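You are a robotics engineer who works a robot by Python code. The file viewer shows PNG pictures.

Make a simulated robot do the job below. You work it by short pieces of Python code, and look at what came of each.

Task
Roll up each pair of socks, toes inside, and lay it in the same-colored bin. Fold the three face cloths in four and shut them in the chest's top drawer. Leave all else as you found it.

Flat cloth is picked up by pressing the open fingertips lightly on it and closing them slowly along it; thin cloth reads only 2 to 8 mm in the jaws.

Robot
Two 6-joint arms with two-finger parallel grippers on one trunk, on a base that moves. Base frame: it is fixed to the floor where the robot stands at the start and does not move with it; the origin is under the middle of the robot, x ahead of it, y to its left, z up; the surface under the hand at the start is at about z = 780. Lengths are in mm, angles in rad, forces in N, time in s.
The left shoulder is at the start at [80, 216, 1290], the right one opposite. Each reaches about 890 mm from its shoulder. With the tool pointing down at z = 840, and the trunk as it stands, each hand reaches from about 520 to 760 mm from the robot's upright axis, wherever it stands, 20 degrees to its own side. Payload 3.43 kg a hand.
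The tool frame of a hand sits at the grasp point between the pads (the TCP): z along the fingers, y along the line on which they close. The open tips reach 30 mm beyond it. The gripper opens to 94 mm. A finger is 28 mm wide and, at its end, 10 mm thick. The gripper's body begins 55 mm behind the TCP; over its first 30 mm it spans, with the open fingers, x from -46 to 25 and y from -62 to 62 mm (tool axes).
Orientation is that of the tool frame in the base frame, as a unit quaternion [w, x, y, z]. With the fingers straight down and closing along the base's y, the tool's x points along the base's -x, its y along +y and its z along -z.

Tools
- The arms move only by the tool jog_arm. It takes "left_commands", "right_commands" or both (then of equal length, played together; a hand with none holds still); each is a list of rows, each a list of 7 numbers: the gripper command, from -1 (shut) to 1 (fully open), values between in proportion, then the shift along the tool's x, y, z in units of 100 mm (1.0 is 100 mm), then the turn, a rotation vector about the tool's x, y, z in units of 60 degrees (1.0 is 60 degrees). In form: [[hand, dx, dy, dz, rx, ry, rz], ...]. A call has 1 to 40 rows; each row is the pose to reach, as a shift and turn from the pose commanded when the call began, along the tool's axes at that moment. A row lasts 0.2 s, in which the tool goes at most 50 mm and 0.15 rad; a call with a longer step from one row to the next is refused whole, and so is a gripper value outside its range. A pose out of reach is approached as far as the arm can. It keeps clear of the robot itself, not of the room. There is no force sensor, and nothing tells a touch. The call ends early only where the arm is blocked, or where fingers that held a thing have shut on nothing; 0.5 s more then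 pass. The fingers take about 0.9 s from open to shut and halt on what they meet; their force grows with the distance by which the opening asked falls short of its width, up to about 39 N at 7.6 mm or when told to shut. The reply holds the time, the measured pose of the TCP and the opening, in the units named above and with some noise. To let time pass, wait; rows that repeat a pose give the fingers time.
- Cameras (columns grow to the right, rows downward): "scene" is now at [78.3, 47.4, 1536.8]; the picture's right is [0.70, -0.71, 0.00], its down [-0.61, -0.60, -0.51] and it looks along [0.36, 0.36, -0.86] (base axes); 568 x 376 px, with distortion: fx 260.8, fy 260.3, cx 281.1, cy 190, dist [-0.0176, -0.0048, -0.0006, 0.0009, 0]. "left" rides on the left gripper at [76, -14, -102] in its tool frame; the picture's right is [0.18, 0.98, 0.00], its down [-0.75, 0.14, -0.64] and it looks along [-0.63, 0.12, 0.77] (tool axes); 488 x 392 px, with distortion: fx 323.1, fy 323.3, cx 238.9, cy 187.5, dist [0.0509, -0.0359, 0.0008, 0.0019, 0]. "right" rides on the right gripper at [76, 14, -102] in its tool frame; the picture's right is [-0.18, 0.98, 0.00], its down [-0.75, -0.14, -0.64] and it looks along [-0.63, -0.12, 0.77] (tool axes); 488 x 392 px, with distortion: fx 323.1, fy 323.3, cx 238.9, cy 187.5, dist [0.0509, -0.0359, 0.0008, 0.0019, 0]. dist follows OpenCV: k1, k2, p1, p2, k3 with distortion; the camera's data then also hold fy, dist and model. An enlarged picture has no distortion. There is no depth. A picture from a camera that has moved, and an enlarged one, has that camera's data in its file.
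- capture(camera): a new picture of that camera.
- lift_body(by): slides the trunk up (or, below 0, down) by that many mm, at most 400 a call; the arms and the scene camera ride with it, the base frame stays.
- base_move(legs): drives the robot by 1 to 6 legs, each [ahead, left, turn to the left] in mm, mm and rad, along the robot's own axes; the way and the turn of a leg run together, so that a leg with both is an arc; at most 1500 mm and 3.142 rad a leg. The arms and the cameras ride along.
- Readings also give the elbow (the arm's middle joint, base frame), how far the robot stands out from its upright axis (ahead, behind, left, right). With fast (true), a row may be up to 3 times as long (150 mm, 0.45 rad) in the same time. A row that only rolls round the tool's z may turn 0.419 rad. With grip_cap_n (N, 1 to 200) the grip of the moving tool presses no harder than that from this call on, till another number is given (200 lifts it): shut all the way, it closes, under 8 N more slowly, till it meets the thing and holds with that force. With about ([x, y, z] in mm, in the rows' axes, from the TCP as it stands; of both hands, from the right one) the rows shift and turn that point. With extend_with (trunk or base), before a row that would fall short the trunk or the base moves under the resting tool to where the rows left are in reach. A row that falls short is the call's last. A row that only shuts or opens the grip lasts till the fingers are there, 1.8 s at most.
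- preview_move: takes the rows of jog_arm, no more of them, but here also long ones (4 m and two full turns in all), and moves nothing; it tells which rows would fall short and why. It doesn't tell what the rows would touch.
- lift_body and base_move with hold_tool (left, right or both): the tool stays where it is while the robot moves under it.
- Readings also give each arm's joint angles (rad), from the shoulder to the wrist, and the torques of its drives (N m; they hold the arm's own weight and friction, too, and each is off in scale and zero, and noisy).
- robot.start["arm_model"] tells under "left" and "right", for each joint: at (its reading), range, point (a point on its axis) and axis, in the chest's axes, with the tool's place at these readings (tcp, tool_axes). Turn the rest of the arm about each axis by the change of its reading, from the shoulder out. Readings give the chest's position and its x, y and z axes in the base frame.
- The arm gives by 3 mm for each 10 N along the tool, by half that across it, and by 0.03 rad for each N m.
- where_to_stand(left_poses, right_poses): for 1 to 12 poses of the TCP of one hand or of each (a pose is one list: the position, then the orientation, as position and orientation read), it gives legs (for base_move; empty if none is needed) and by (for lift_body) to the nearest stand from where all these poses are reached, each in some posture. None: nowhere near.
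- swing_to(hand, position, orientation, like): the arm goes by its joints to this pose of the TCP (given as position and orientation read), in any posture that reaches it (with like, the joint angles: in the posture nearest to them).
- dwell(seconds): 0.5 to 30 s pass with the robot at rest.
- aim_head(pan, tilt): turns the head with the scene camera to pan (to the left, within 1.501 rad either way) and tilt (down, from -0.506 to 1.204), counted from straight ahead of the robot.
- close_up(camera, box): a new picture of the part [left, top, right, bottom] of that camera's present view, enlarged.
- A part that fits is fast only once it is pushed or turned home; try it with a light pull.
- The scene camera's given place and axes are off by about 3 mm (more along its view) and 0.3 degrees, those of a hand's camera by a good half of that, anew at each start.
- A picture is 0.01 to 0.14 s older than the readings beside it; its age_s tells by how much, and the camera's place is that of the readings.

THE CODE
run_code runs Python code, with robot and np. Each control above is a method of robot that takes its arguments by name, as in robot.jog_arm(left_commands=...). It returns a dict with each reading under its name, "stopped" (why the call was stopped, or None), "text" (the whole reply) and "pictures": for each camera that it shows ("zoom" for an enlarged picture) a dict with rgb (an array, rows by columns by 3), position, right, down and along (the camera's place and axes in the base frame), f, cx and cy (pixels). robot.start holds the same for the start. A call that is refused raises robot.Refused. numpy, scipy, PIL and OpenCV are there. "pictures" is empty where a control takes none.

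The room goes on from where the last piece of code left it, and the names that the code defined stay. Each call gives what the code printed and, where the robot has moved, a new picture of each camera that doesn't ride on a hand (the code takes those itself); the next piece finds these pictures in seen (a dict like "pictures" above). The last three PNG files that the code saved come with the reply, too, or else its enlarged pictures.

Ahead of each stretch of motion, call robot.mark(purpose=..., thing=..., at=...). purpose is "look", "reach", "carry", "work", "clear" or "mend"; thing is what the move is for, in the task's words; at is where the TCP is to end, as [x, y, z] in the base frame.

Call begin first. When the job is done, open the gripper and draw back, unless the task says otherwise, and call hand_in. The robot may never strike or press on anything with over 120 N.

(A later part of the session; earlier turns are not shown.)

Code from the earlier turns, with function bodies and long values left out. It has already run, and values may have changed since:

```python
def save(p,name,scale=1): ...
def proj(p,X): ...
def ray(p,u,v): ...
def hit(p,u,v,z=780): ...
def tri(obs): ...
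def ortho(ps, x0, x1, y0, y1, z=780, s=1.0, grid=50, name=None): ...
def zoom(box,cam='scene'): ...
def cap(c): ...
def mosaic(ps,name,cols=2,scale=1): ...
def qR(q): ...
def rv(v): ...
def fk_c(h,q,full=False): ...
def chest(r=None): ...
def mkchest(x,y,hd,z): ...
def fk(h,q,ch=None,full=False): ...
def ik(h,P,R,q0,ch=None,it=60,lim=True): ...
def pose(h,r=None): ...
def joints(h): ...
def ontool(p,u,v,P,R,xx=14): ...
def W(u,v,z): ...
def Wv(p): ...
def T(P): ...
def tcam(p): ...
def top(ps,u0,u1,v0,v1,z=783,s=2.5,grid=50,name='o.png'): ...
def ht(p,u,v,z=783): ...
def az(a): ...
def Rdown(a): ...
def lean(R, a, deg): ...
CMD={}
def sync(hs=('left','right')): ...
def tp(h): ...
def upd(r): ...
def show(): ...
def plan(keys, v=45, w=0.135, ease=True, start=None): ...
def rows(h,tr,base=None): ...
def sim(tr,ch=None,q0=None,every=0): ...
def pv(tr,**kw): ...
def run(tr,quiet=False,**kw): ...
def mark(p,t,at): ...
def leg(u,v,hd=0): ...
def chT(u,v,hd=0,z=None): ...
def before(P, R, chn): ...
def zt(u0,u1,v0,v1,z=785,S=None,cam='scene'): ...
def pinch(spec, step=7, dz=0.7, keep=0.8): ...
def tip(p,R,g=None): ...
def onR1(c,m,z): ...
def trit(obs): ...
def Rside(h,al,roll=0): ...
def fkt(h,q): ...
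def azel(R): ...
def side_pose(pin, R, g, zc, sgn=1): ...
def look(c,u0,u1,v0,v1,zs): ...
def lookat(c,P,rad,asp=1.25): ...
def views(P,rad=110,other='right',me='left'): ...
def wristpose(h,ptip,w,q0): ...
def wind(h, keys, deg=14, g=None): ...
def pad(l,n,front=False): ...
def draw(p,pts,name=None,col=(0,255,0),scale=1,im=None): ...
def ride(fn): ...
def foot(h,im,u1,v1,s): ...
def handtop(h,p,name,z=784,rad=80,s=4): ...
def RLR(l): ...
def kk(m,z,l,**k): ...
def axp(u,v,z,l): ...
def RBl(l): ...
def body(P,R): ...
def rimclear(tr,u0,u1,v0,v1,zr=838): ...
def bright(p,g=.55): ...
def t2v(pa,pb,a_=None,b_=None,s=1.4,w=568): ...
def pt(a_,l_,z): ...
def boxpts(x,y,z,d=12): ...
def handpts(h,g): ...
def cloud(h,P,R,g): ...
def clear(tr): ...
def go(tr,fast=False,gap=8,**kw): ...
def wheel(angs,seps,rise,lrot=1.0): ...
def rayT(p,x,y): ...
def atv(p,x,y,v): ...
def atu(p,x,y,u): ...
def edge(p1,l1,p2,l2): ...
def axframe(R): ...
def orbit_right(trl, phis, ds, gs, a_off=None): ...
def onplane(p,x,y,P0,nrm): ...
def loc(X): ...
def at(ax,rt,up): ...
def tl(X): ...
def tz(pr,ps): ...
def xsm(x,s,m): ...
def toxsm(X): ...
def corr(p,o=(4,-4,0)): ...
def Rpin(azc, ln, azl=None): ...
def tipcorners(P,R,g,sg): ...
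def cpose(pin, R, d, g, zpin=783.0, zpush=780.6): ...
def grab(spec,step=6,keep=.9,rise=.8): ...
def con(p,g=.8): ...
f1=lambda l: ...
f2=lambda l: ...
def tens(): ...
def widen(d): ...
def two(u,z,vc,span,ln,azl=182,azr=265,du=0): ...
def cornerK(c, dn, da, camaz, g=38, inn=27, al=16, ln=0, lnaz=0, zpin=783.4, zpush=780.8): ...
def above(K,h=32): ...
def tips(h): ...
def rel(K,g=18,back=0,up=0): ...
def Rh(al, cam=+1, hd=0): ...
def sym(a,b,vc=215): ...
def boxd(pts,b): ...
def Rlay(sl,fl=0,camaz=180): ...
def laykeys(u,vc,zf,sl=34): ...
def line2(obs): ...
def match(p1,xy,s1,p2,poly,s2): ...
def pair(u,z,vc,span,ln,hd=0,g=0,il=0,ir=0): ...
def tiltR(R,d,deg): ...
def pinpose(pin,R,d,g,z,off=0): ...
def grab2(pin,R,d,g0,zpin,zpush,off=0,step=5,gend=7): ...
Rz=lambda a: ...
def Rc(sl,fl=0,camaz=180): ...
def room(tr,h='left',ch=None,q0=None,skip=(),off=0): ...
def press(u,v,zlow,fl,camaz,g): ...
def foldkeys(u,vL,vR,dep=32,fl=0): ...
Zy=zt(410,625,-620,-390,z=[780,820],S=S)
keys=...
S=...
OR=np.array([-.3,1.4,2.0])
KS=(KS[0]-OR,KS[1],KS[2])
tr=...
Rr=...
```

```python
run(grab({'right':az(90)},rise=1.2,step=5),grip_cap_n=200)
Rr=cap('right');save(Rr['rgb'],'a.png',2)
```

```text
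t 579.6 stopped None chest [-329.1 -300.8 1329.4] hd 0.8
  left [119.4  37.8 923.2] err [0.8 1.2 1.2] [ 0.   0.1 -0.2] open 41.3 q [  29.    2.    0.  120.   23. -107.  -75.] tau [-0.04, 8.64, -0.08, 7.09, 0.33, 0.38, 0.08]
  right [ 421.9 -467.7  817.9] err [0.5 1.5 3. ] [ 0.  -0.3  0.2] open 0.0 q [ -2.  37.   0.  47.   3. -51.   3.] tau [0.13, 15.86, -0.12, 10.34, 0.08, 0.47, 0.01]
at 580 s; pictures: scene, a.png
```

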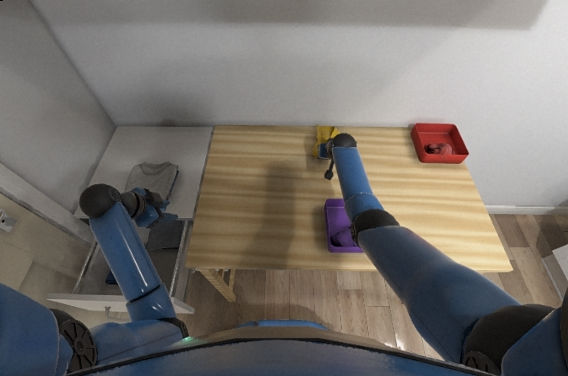

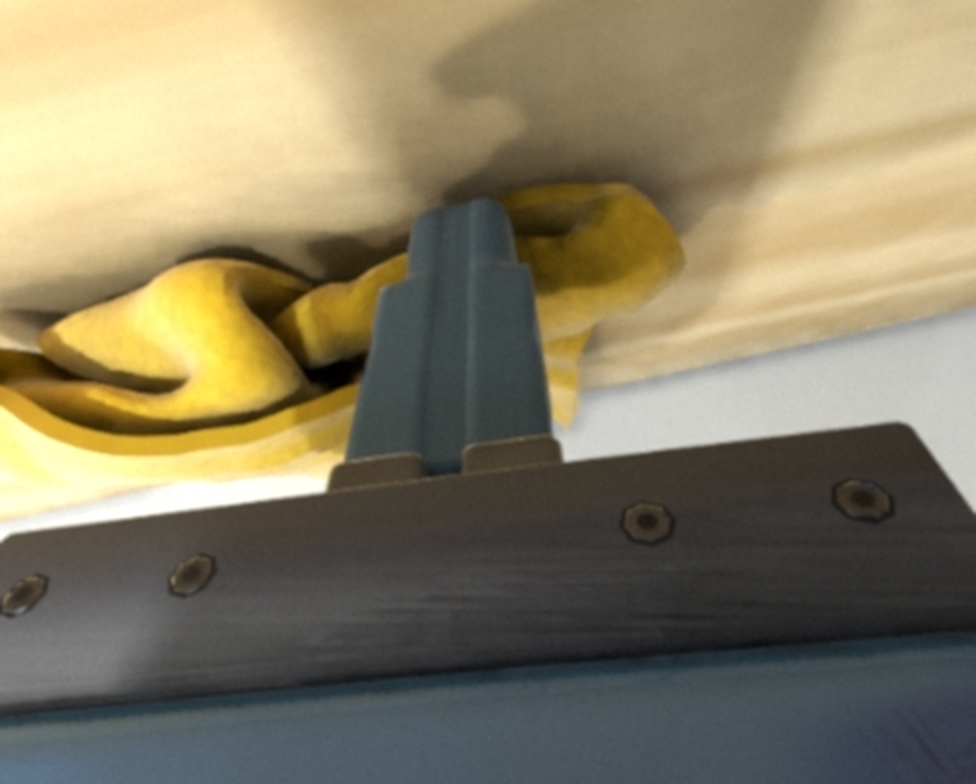

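```python
P,R=CMD['right']
mark('mend','yellow face cloth, corner',P+[-22,0,34])
tr=plan([{'right':(P+np.array([-6,0,8]),R,6),'v':10},{'right':(P+np.array([-22,-4,36]),R,34),'v':16}]);run(tr)
Rr=cap('right');save(Rr['rgb'],'a.png',2);handtop('right',Rr,'o.png',z=784,rad=90,s=4)
Zr=zoom([60,0,360,240],'right');save(Zr['rgb'],'b.png',2)
```

```text
t 581.1 stopped None chest [-329.1 -300.8 1329.4] hd 0.8
  left [119.5  37.8 923.2] err [0.9 1.2 1.2] [ 0.   0.1 -0.2] open 41.3 q [  29.    2.    0.  120.   23. -107.  -75.] tau [-0.11, 8.63, 0.07, 7.14, 0.31, 0.38, 0.08]
  right [ 399.  -471.3  853.8] err [-0.4  1.9  2.9] [ 0.  -0.3  0.2] open 33.9 q [ -2.  31.   0.  64.   3. -62.   4.] tau [-0.24, 15.38, 0.04, 10.25, 0.05, 0.54, 0.02]
at 581 s; pictures: scene, a.png, o.png, b.png
```

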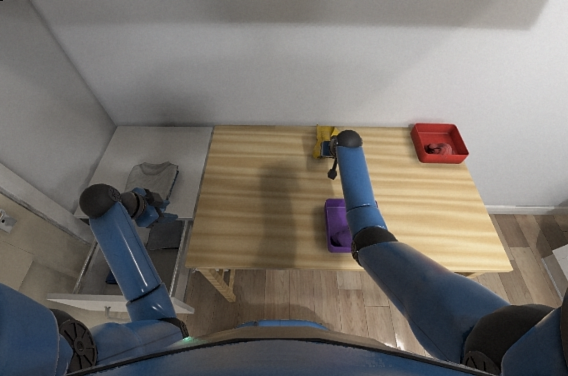

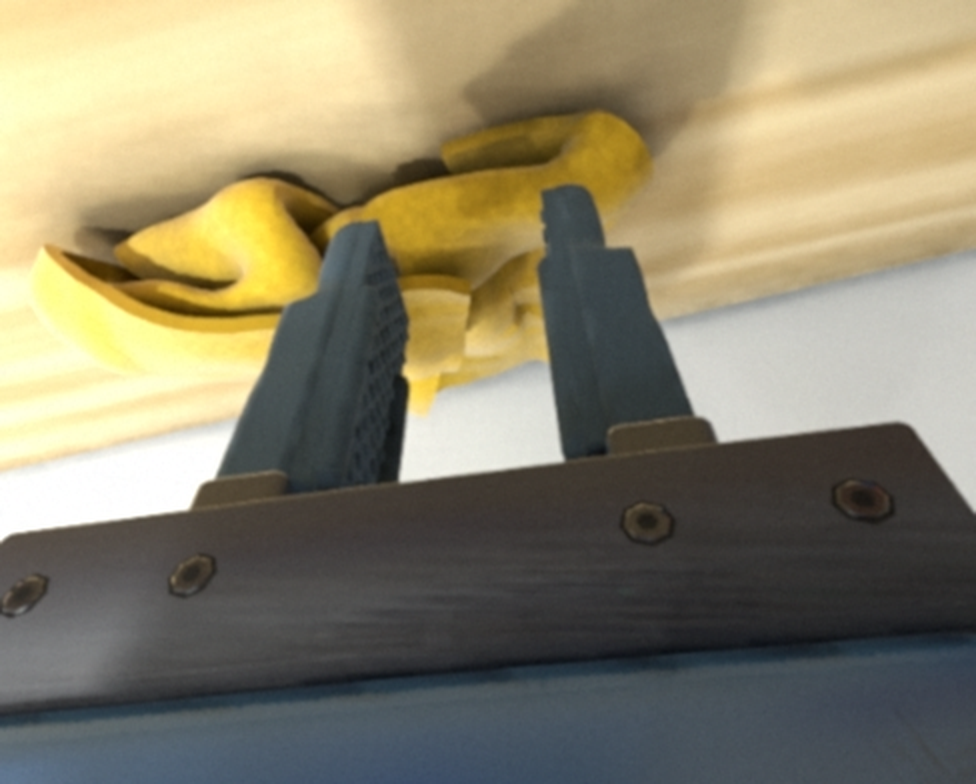

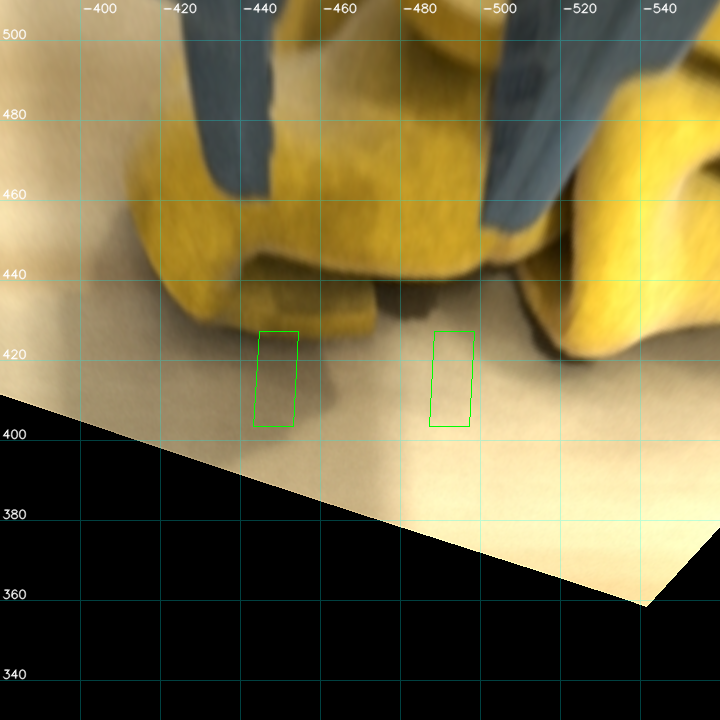

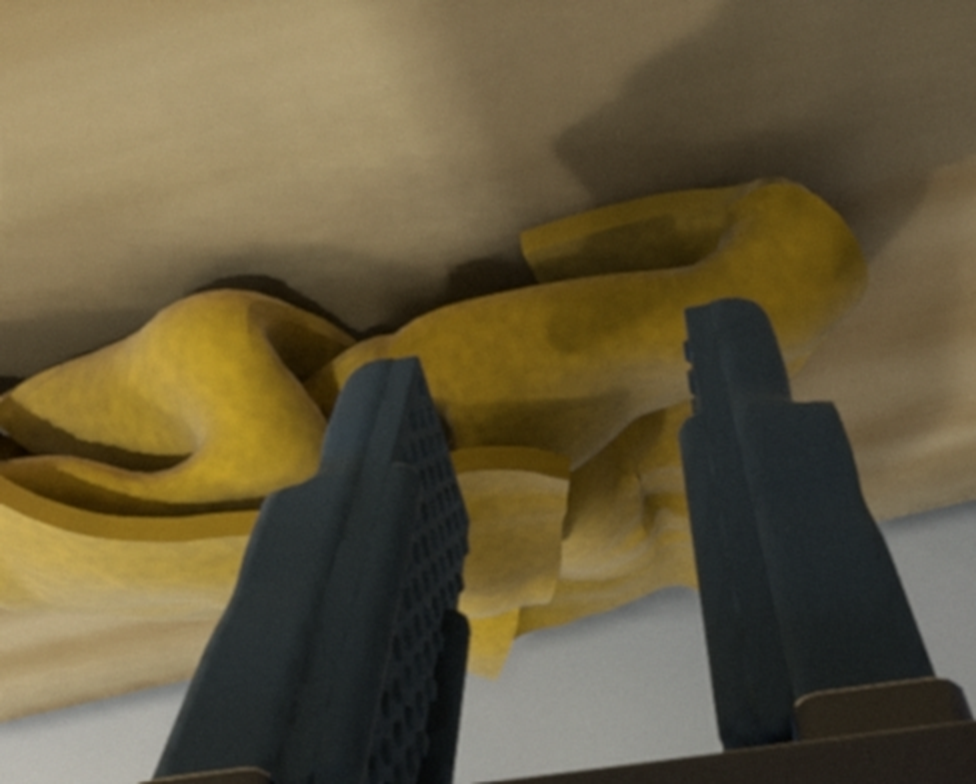

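```python
S=cap('scene');Zy2=zt(410,625,-620,-390,z=[780,820],S=S);save(bright(Zy2,.8)['rgb'],'a.png',1.5)
Zyc=corr(Zy)
print('Q',trit([(Zr,568/2,470/2),(Zyc,420/1.8,443/1.8)]),trit([(Zr,568/2,478/2),(Zyc,424/1.8,437/1.8)]))
near=[(568,478),(500,470),(455,475),(300,530),(260,540),(150,540),(70,520),(0,475)]
for xy in[(470,465),(540,497),(620,512),(690,530)]:print('near edge',match(Zyc,xy,1.8,Zr,near,2))
left=[(568,478),(560,560),(555,600),(515,615),(500,678)]
for xy in[(433,390),(445,330),(452,270),(486,152)]:print('left edge',match(Zyc,xy,1.8,Zr,left,2))
Zq=zoom([170,95,290,215],'right');save(con(bright(Zq,.9),1.3)['rgb'],'b.png',2)
```

```text
Q (array([ 465.8, -481.2,  811.2]), array([5.1, 5.1])) (array([ 466.8, -481.8,  812.4]), array([5.4, 5.4]))
near edge (0.4, [464.8, -500.7, 805.6], [443.0, 479.0])
near edge (0.2, [441.1, -514.2, 820.0], [344.0, 514.0])
near edge (0.2, [433.6, -534.0, 822.8], [215.0, 540.0])
near edge (0.0, [434.2, -553.9, 815.5], [105.0, 529.0])
left edge (0.0, [463.5, -485.4, 836.3], [545.0, 604.0])
left edge (0.0, [495.4, -493.3, 825.5], [528.0, 610.0])
left edge (0.0, [529.2, -500.3, 813.8], [520.0, 613.0])
left edge (0.0, [580.2, -515.4, 809.3], [504.0, 660.0])
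at 581 s; pictures: a.png, b.png
```

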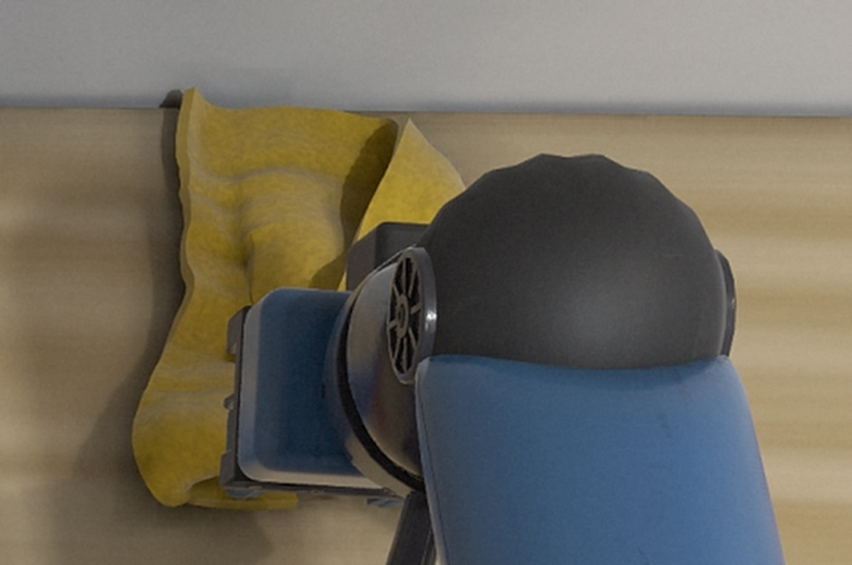

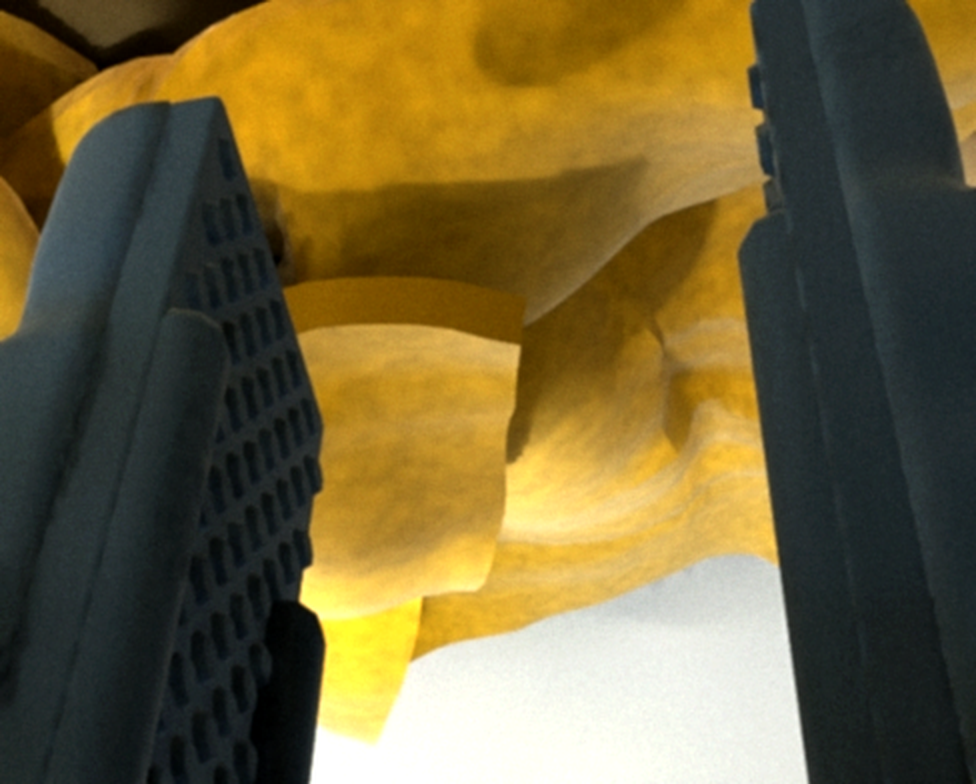

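```python
RQ=lean(Rdown(90),0,56);zq=RQ[:,2];yq=RQ[:,1]*np.sign(RQ[2,1])
Qe=np.array([468,-478,812.])
def qpose(Q,adv,g=44,under=7,dv=-10): return tip(Q+np.array([0,dv,0])-yq*under+yq*g/2+zq*adv,RQ,g)
Kq=qpose(Qe,-48)
tr=plan([{'right':Kq}]);Zr0=Zr;Zq0=Zq
mark('reach','yellow face cloth, top corner',qpose(Qe,20)[0])
if room(tr,'right')>8 and go(tr):
    Rr=cap('right');save(Rr['rgb'],'a.png',2)
    Zq=lookat('right',Qe,32);save(con(bright(Zq,.9),1.2)['rgb'],'b.png',2)
    Zy2=lookat('scene',Qe,70);save(bright(Zy2,.8)['rgb'],'c.png',1.5)
```

```text
hand {'table': (35, 1)}
forearm {}
right 13 rows; worst 0.0 min [ -2.  22.   0.  64.  -4. -61.   7.] max [ -0.  30.   0.  70.   8. -36.  95.] end [ -2.  22.   0.  70.  -4. -36.  95.] elbow zmin 1007
hand gap min 434 at row 8 lowest {'right': 815}
every row is in reach
t 584.3 stopped None chest [-329.2 -300.9 1329.4] hd 0.8
  left [119.4  37.7 923.3] err [0.8 1.1 1.3] [ 0.   0.1 -0.2] open 41.3 q [  29.    2.    0.  120.   23. -107.  -75.] tau [-0.15, 8.78, 0.09, 7.13, 0.33, 0.39, 0.07]
  right [ 412.1 -486.8  871.3] err [0.4 1.2 3.2] [-0.  -0.2  0.2] open 41.7 q [ -2.  22.   0.  71.  -4. -37.  95.] tau [0.38, 12.7, -0.25, 11.19, -0.03, 0.75, 0.01]
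at 584 s; pictures: scene, a.png, b.png, c.png
```

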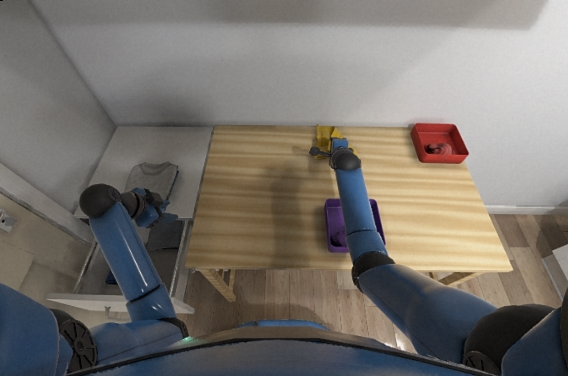

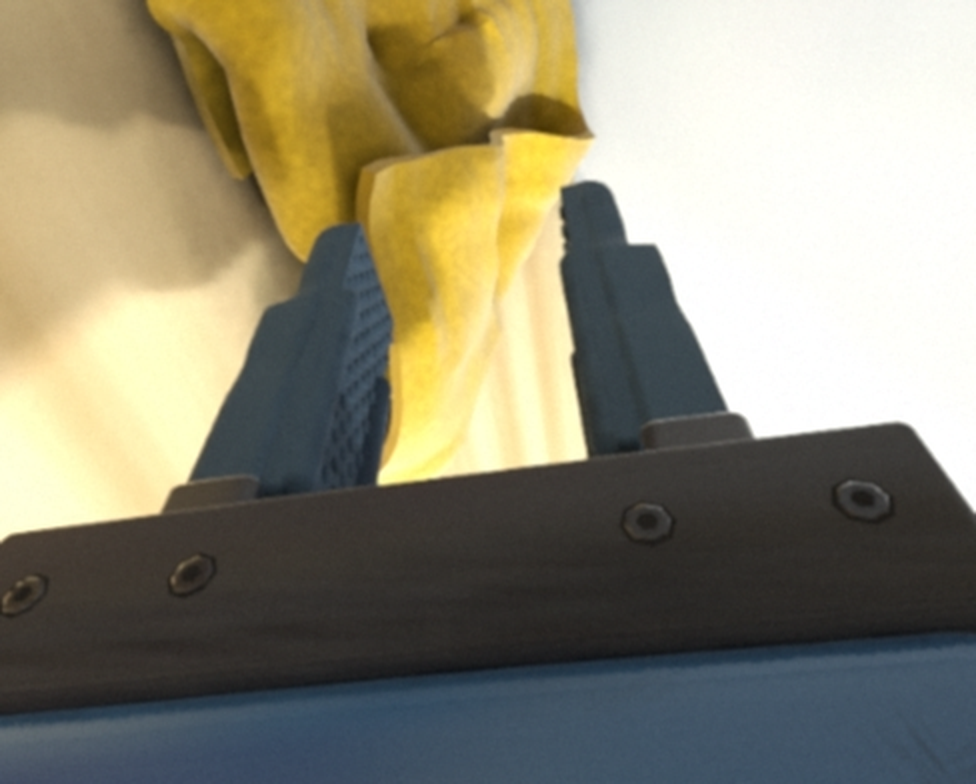

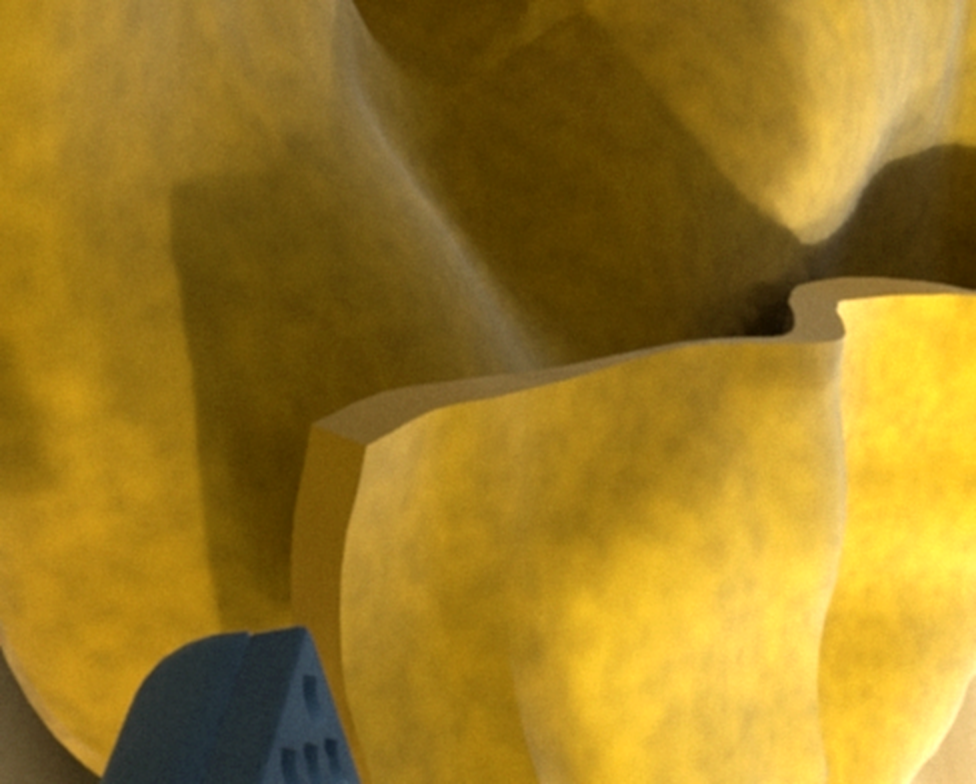

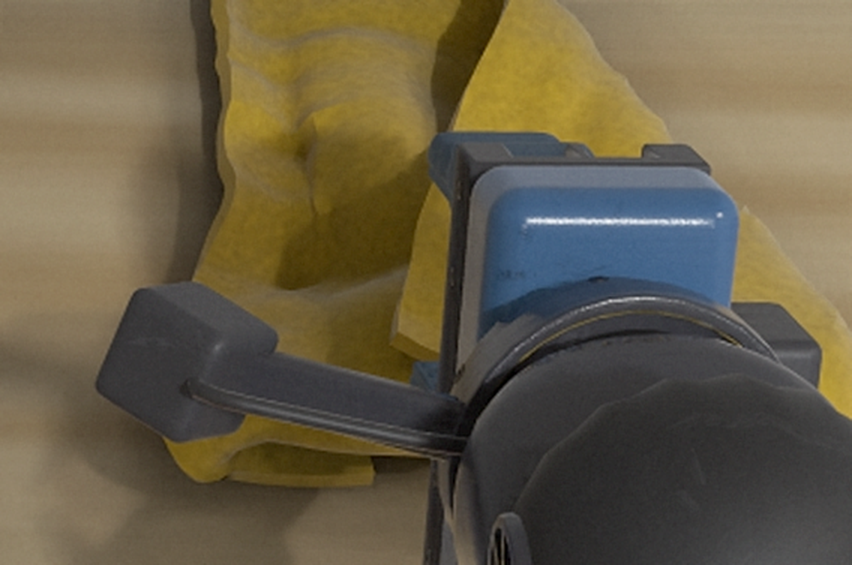

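```python
print('Q bottom',trit([(Zq0,525/2,297/2),(Zq,313/2,424/2)]),'Q top',trit([(Zq0,520/2,345/2),(Zq,367/2,446/2)]))
print('shadow corner',trit([(Zq0,650/2,158/2),(Zq,168/2,185/2)]))
for xy in[(430,277),(300,283)]:print('near edge',match(Zq0,xy,2,Zq,[(313,424),(295,520),(290,600),(320,700),(345,784)],2))
for xy in[(512,420),(503,540),(487,585)]:print('left edge',match(Zq0,xy,2,Zq,[(367,446),(430,412),(560,380),(680,342),(840,340)],2))
P,R=CMD['right'];print('lower tip',P+30*zq-yq*22+OR)
```

```text
Q bottom (array([ 448.6, -472.9,  814.5]), array([1.4, 1.4])) Q top (array([ 448.8, -474.3,  818.9]), array([1.4, 1.4]))
shadow corner (array([ 455. , -459.2,  800.2]), array([1.5, 1.5]))
near edge (0.0, [438.7, -480.9, 816.7], [293.0, 610.0])
near edge (0.0, [441.9, -492.6, 812.5], [328.0, 726.0])
left edge (0.0, [475.1, -479.7, 815.1], [578.0, 374.0])
left edge (0.2, [495.0, -485.0, 820.0], [778.0, 341.0])
left edge (1.2, [501.7, -488.1, 821.8], [840.0, 340.0])
lower tip [ 424.  -486.6  835. ]
at 584 s; pictures: none, as the robot has not moved
```

```python
Tq=np.array([464,-491,811.5])-np.array([.4,1.2,2.8])
tr=plan([{'right':tip(Tq-zq*34,RQ,40),'v':14},{'right':tip(Tq,RQ,40),'v':12}])
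if go(tr):
    R0_=cap('right')
    P,R=CMD['right'];run({'right':[(P,R,g) for g in(30,20,10,0,0)]})
    Rr=cap('right');mosaic([R0_,Rr],'a.png',2,2)
```

```text
right 6 rows; worst 0.0 min [ -2.  22.   0.  51.  -5. -35.  95.] max [ -2.  29.   0.  69.  -4. -24.  96.] end [ -2.  29.   0.  51.  -5. -24.  96.] elbow zmin 1007
hand gap min 438 at row 0 lowest {'right': 784}
every row is in reach
t 586.1 stopped None chest [-329.4 -300.9 1329.4] hd 0.8
  left [119.3  37.7 923.3] err [0.7 1.2 1.3] [ 0.   0.1 -0.2] open 41.3 q [  29.    2.    0.  120.   23. -107.  -75.] tau [-0.18, 8.81, -0.05, 7.06, 0.35, 0.38, 0.06]
  right [ 438.5 -490.7  828.8] err [-0.2  1.5  3.3] [-0.1 -0.3  0.2] open 39.0 q [ -2.  29.   0.  52.  -5. -25.  96.] tau [-0.13, 14.16, -0.18, 11.19, 0.02, 0.76, 0.02]
t 588.7 stopped None chest [-329.1 -300.8 1329.4] hd 0.8
  left [119.4  37.8 923.2] err [0.8 1.2 1.2] [ 0.   0.1 -0.2] open 41.3 q [  29.    2.    0.  120.   23. -107.  -75.] tau [-0.12, 8.71, 0.07, 7.14, 0.3, 0.38, 0.07]
  right [ 438.7 -490.5  828.3] err [-0.1  1.7  2.8] [-0.2  0.   0.2] open 4.7 q [ -2.  29.   0.  52.  -5. -25.  96.] tau [-0.17, 14.41, -0.27, 10.67, -0.02, 0.8, 0.08]
at 589 s; pictures: scene, a.png
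```

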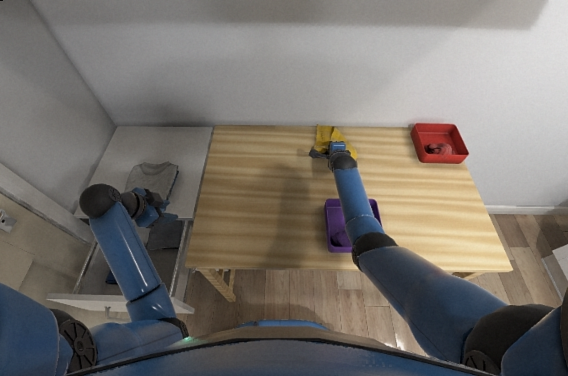

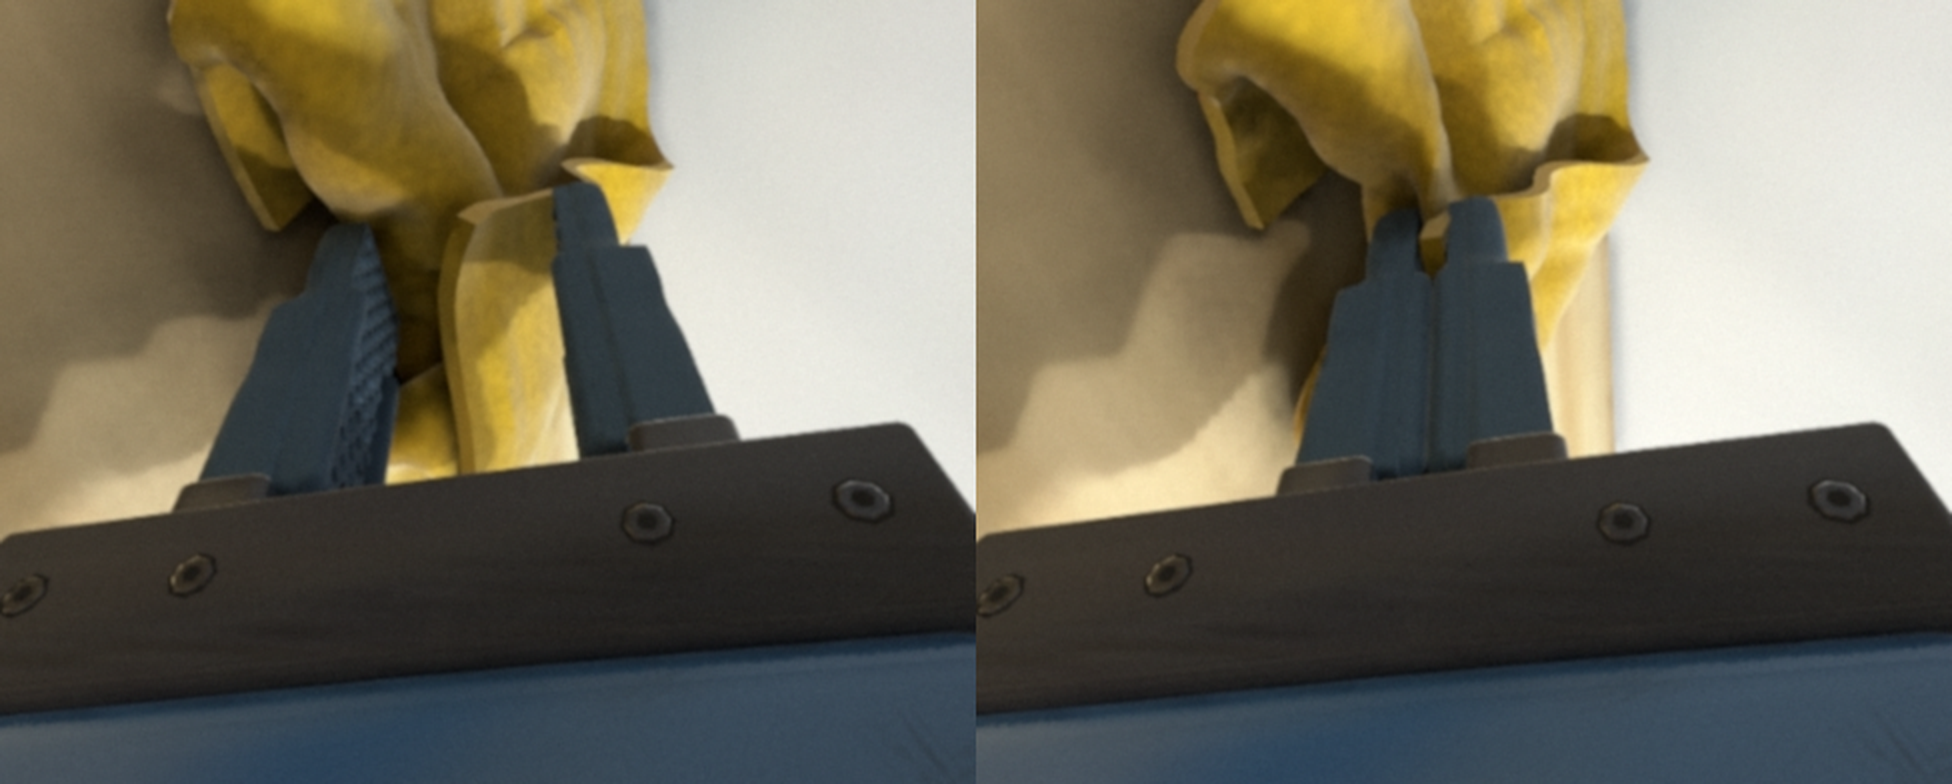

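```python
Ke=tip((225,-290,1082),lean(Rdown(225),12,31),0)
mark('carry','yellow face cloth: shake out and bring near',Ke[0])
ride(lambda: robot.lift_body(by=70))
keys=[{'right':tip((440,-470,980),lean(Rdown(125),2,45),0)},{'right':tip((365,-375,1065),lean(Rdown(175),8,35),0)},{'right':Ke}]
tr=plan(keys,w=.14)
if room(tr,'right')>8 and go(tr):
    robot.dwell(seconds=.5) if False else None
    L=cap('left');Rr=cap('right');mosaic([L,Rr],'b.png',2,2)
    S=cap('scene');Z=zt(150,400,-420,-120,z=[780,1060],S=S);save(bright(Z,.8)['rgb'],'a.png',1.8)
```

```text
hand {}
forearm {}
right 18 rows; worst 0.0 min [ -29.   21.    0.   55.   -9. -107.  -21.] max [ -2.  30.   0. 117.  -1. -29.  90.] end [ -29.   21.    0.  117.   -9. -107.  -21.] elbow zmin 1074
hand gap min 238 at row 17 lowest {'right': 882}
every row is in reach
t 594.4 stopped None chest [-329.3 -300.9 1399.8] hd 0.8
  left [119.3  37.6 993.5] err [0.8 1.1 1.1] [ 0.   0.1 -0.2] open 41.3 q [  29.    2.    0.  120.   23. -107.  -75.] tau [-0.13, 8.47, -0.02, 7.27, 0.33, 0.41, 0.07]
  right [ 208.3 -291.8 1109. ] err [-1.5  1.4  1.3] [-0.2 -0.5  0.2] open 4.7 q [ -29.   21.    0.  117.  -10. -107.  -21.] tau [0.41, 11.69, -0.14, 8.14, -0.01, 0.45, -0.07]
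at 595 s; pictures: scene, b.png, a.png
```

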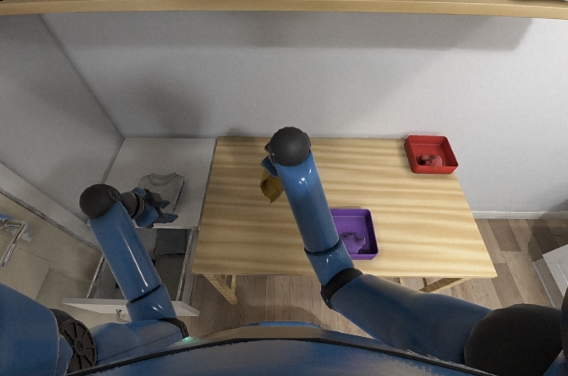

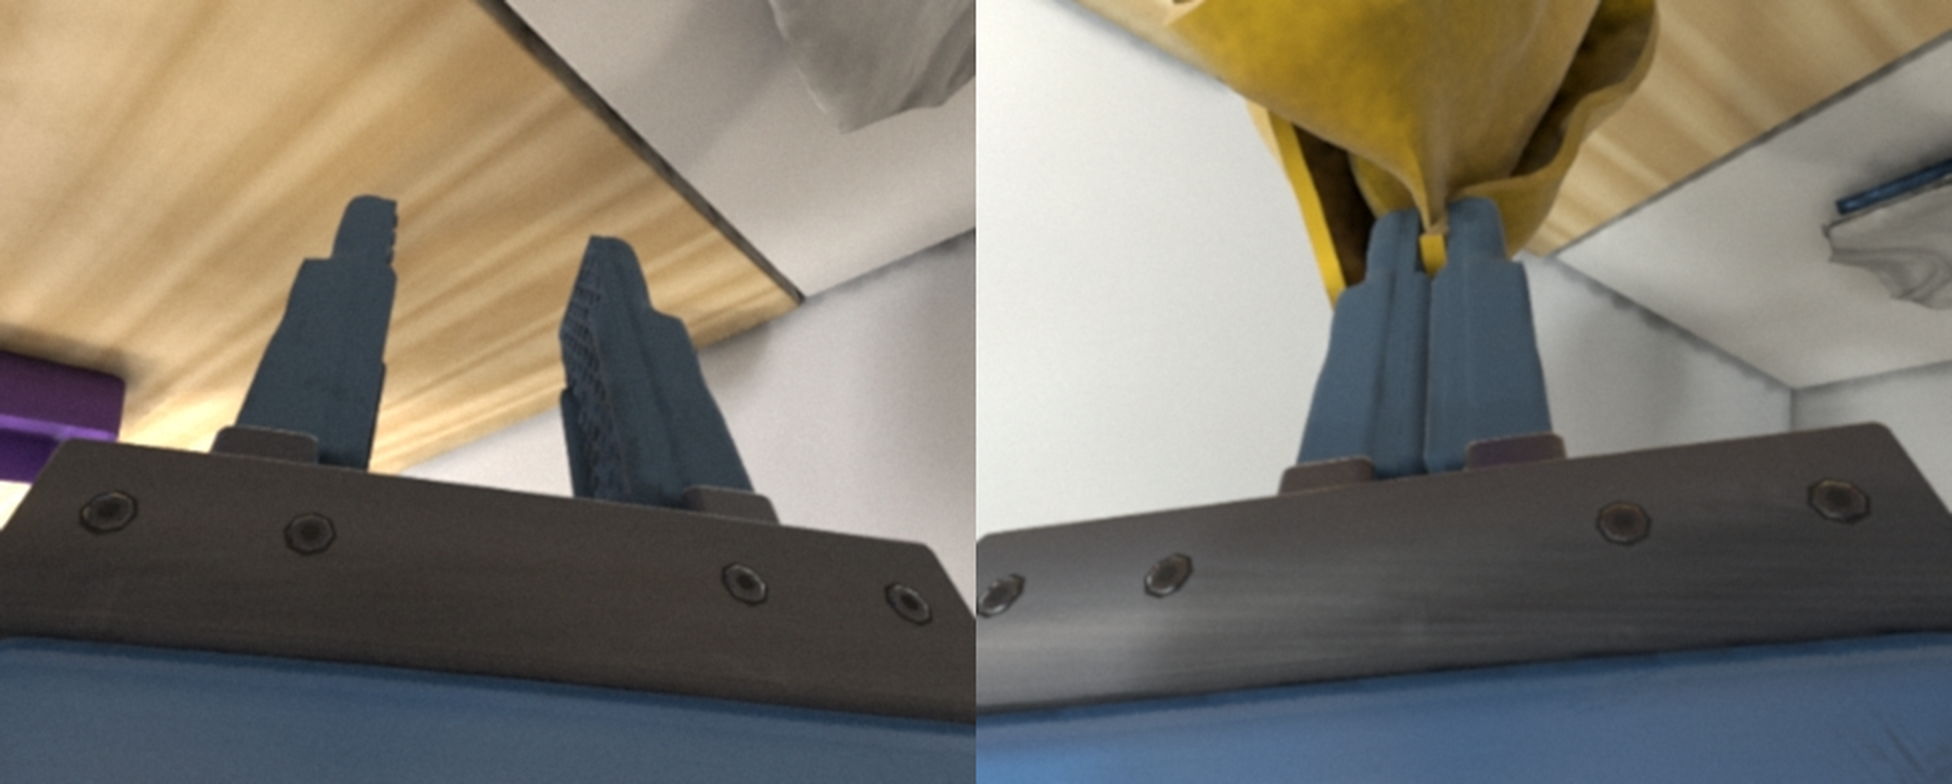

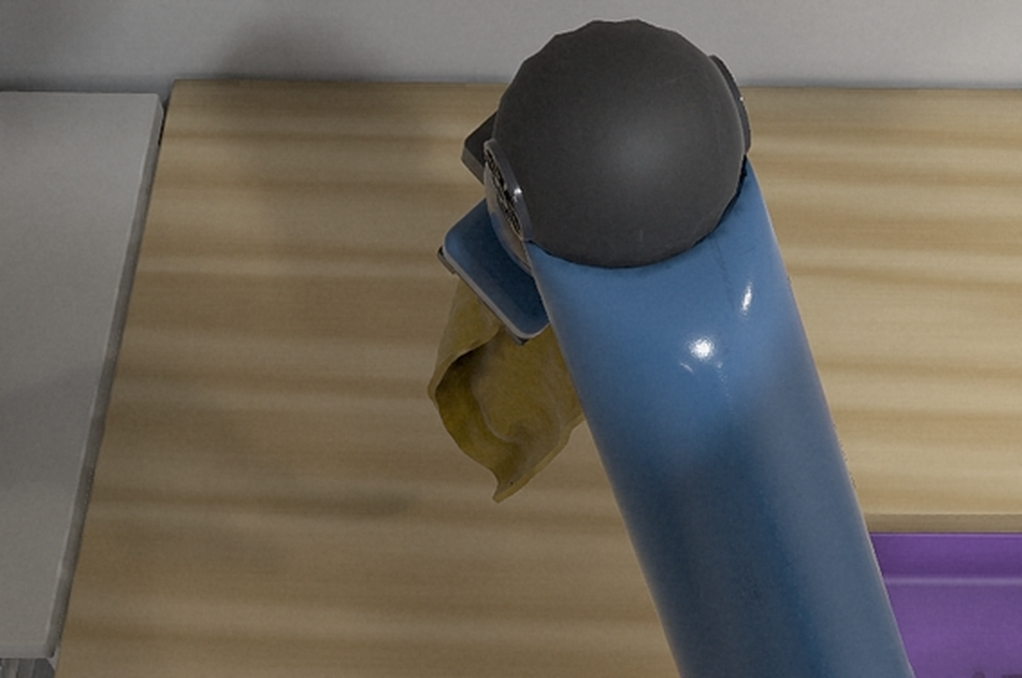

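```python
RL=lean(Rdown(84),264,58);Kp=tip((232,-120,895),RL,44)
tr=plan([{'left':Kp}])
mark('reach','yellow face cloth, second corner',Kp[0]+[0,-100,-30])
if room(tr)>8 and go(tr):
    L=cap('left');save(L['rgb'],'b.png',2)
    S=cap('scene');Z=lookat('scene',(250,-285,870),100);save(bright(Z,.7)['rgb'],'a.png',1.8)
    Rr=cap('right');save(Rr['rgb'],'c.png',1.5)
```

```text
hand {}
forearm {}
left 9 rows; worst 0.0 min [  17.    3.    0.   47.   26. -107. -112.] max [  28.   32.    0.  118.   53. -104.  -76.] end [  17.   32.    0.   47.   53. -104. -112.] elbow zmin 1040
hand gap min 216 at row 5 lowest {'left': 879}
every row is in reach
t 598.0 stopped None chest [-329.7 -300.7 1399.8] hd 0.8
  left [234.7 -93.5 911.8] err [0.  1.2 0.9] [-0.1 -0.1 -0.1] open 44.5 q [  17.   33.    0.   47.   53. -104. -112.] tau [0.08, 16.76, -0.02, 6.89, 0.81, -0.24, 0.13]
  right [ 207.9 -291.5 1108.9] err [-2.   1.7  1.2] [-0.1 -0.6  0.1] open 4.7 q [ -29.   21.    0.  117.  -10. -107.  -21.] tau [-0.28, 11.43, -0.06, 8.51, -0.22, 0.5, -0.1]
at 599 s; pictures: scene, b.png, a.png, c.png
```

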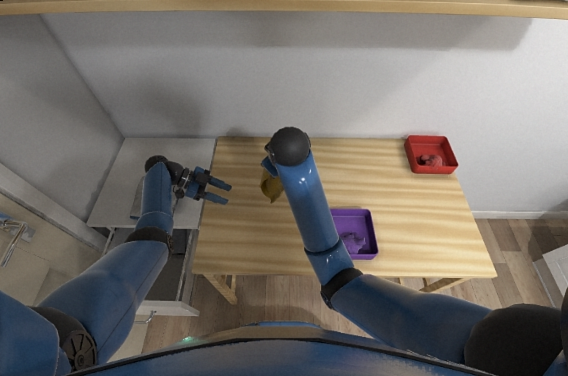

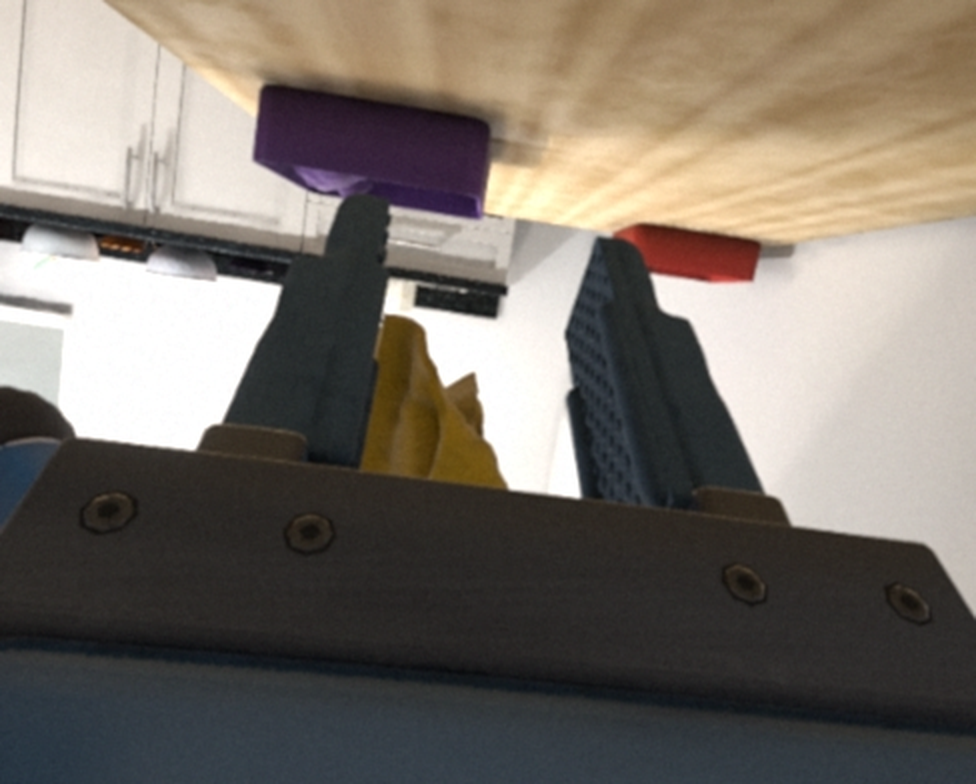

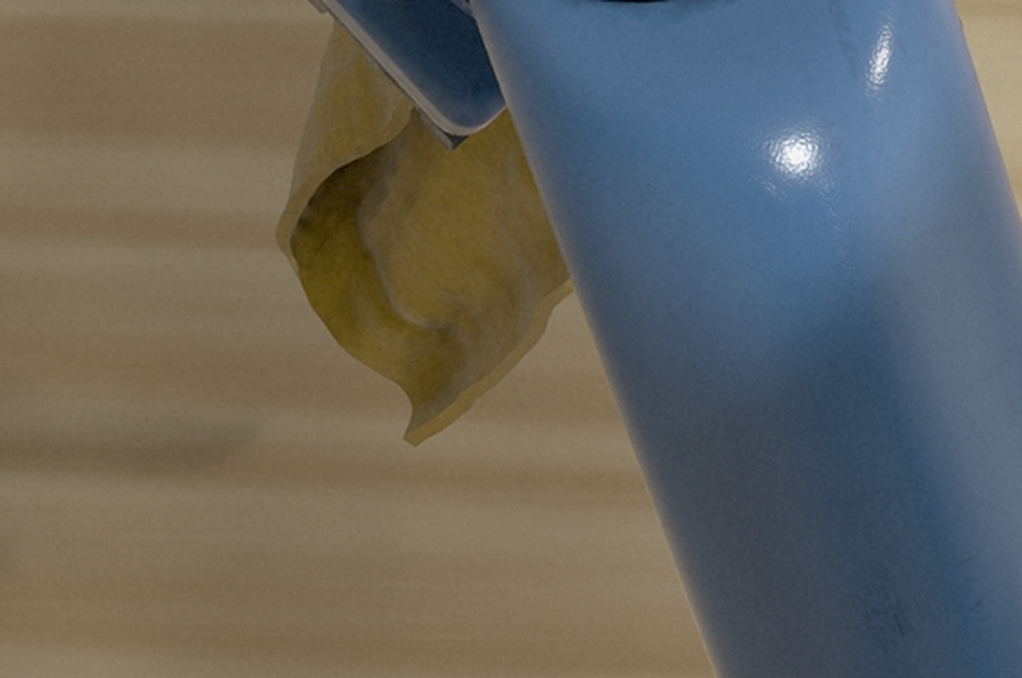

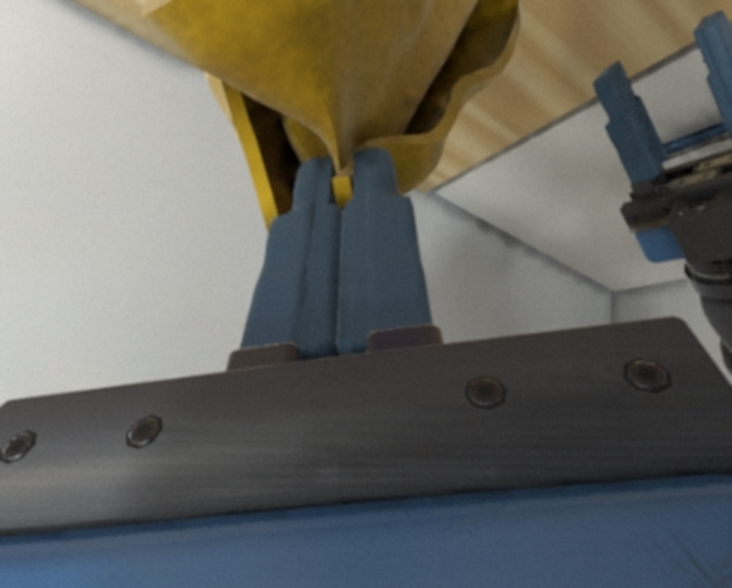

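```python
Zl=zoom([165,140,285,250],'left');save(bright(Zl,.6)['rgb'],'b.png',2)
Zc=corr(Z)
for xy in[(388,318),(472,376),(415,322)]:print(xy,trit([(L,xy[0]/2,xy[1]/2),(Zc,412/1.8,441/1.8)]))
print([atv(L,472/2,376/2,v).round() for v in(-260,-300,-340,-380)])
Zr=zoom([110,0,360,160],'right');save(bright(Zr,.8)['rgb'],'c.png',2)
```

```text
(388, 318) (array([ 191.7, -263.5,  919.9]), array([1.4, 1.4]))
(472, 376) (array([ 213.7, -261.5,  928.3]), array([24.8, 24.8]))
(415, 322) (array([ 199.5, -263.5,  917.1]), array([6.8, 6.8]))
[array([ 235., -260.,  941.]), array([ 235., -300.,  946.]), array([ 235., -340.,  951.]), array([ 236., -380.,  957.])]
at 599 s; pictures: b.png, c.png
```

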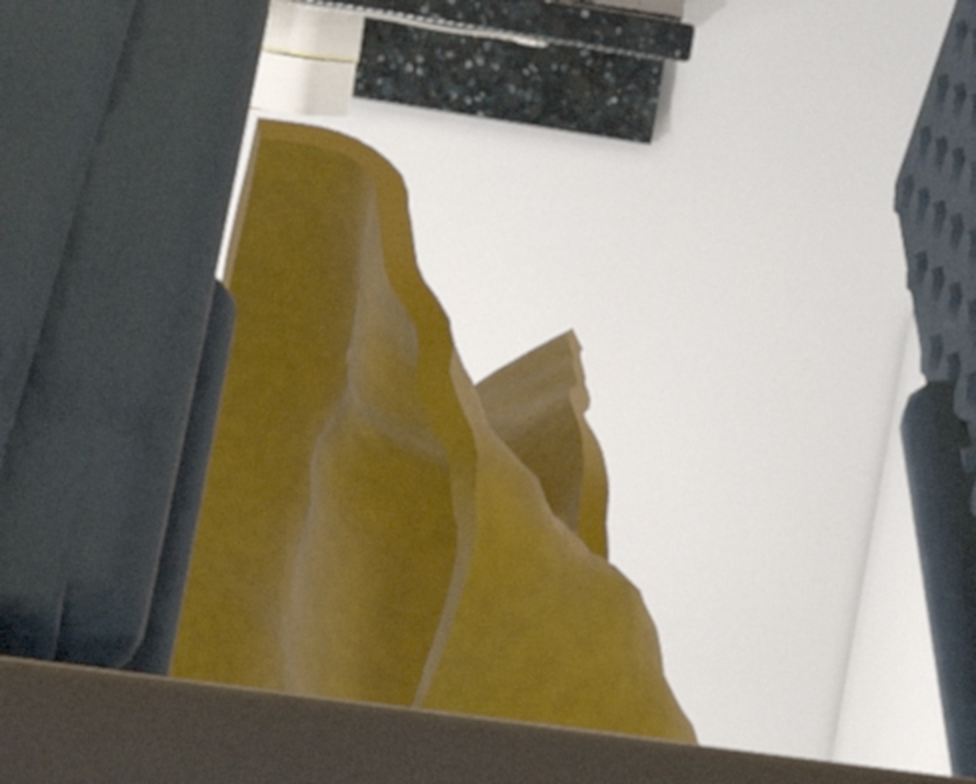

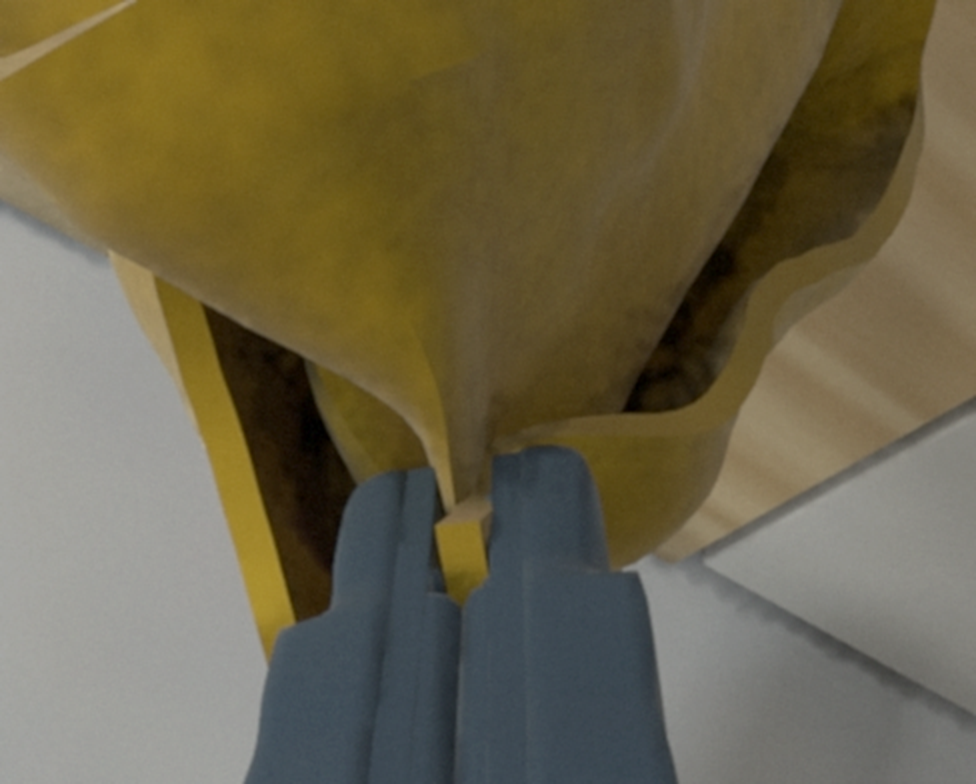

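```python
S=cap('scene');Z4=lookat('scene',(205,-275,940),50);save(bright(Z4,.6)['rgb'],'a.png',1.8);Z4c=corr(Z4)
print('P',trit([(Zl,260/2,122/2),(Zc,411/1.8,441/1.8)]))
PQ=[(260,128),(320,130),(365,150),(395,200),(405,270),(440,350),(465,450),(460,560),(420,700)]
for xy in[(412,415),(400,385),(350,355),(310,305),(290,250),(330,175)]:print('PQ',match(Zc,xy,1.8,Zl,PQ,2))
PS=[(258,122),(230,280),(205,470),(172,678)]
for xy in[(450,415),(500,375),(545,325),(570,285)]:print('PS',match(Zc,xy,1.8,Zl,PS,2))
```

```text
P (array([ 191.7, -263.1,  918.3]), array([0.6, 0.6]))
PQ (0.0, [199.0, -263.1, 918.5], [312.0, 130.0])
PQ (0.0, [207.2, -259.6, 920.7], [370.0, 158.0])
PQ (0.0, [212.9, -245.9, 926.9], [398.0, 222.0])
PQ (0.0, [220.7, -235.3, 939.9], [439.0, 348.0])
PQ (0.0, [226.4, -230.8, 958.3], [462.0, 515.0])
PQ (6.6, [227.1, -243.5, 987.1], [420.0, 700.0])
PS (0.0, [189.8, -274.1, 934.7], [238.0, 235.0])
PS (0.2, [187.7, -287.8, 959.3], [215.0, 397.0])
PS (0.0, [185.9, -299.5, 987.1], [190.0, 566.0])
PS (0.8, [185.0, -305.6, 1006.6], [172.0, 678.0])
at 599 s; pictures: a.png
```

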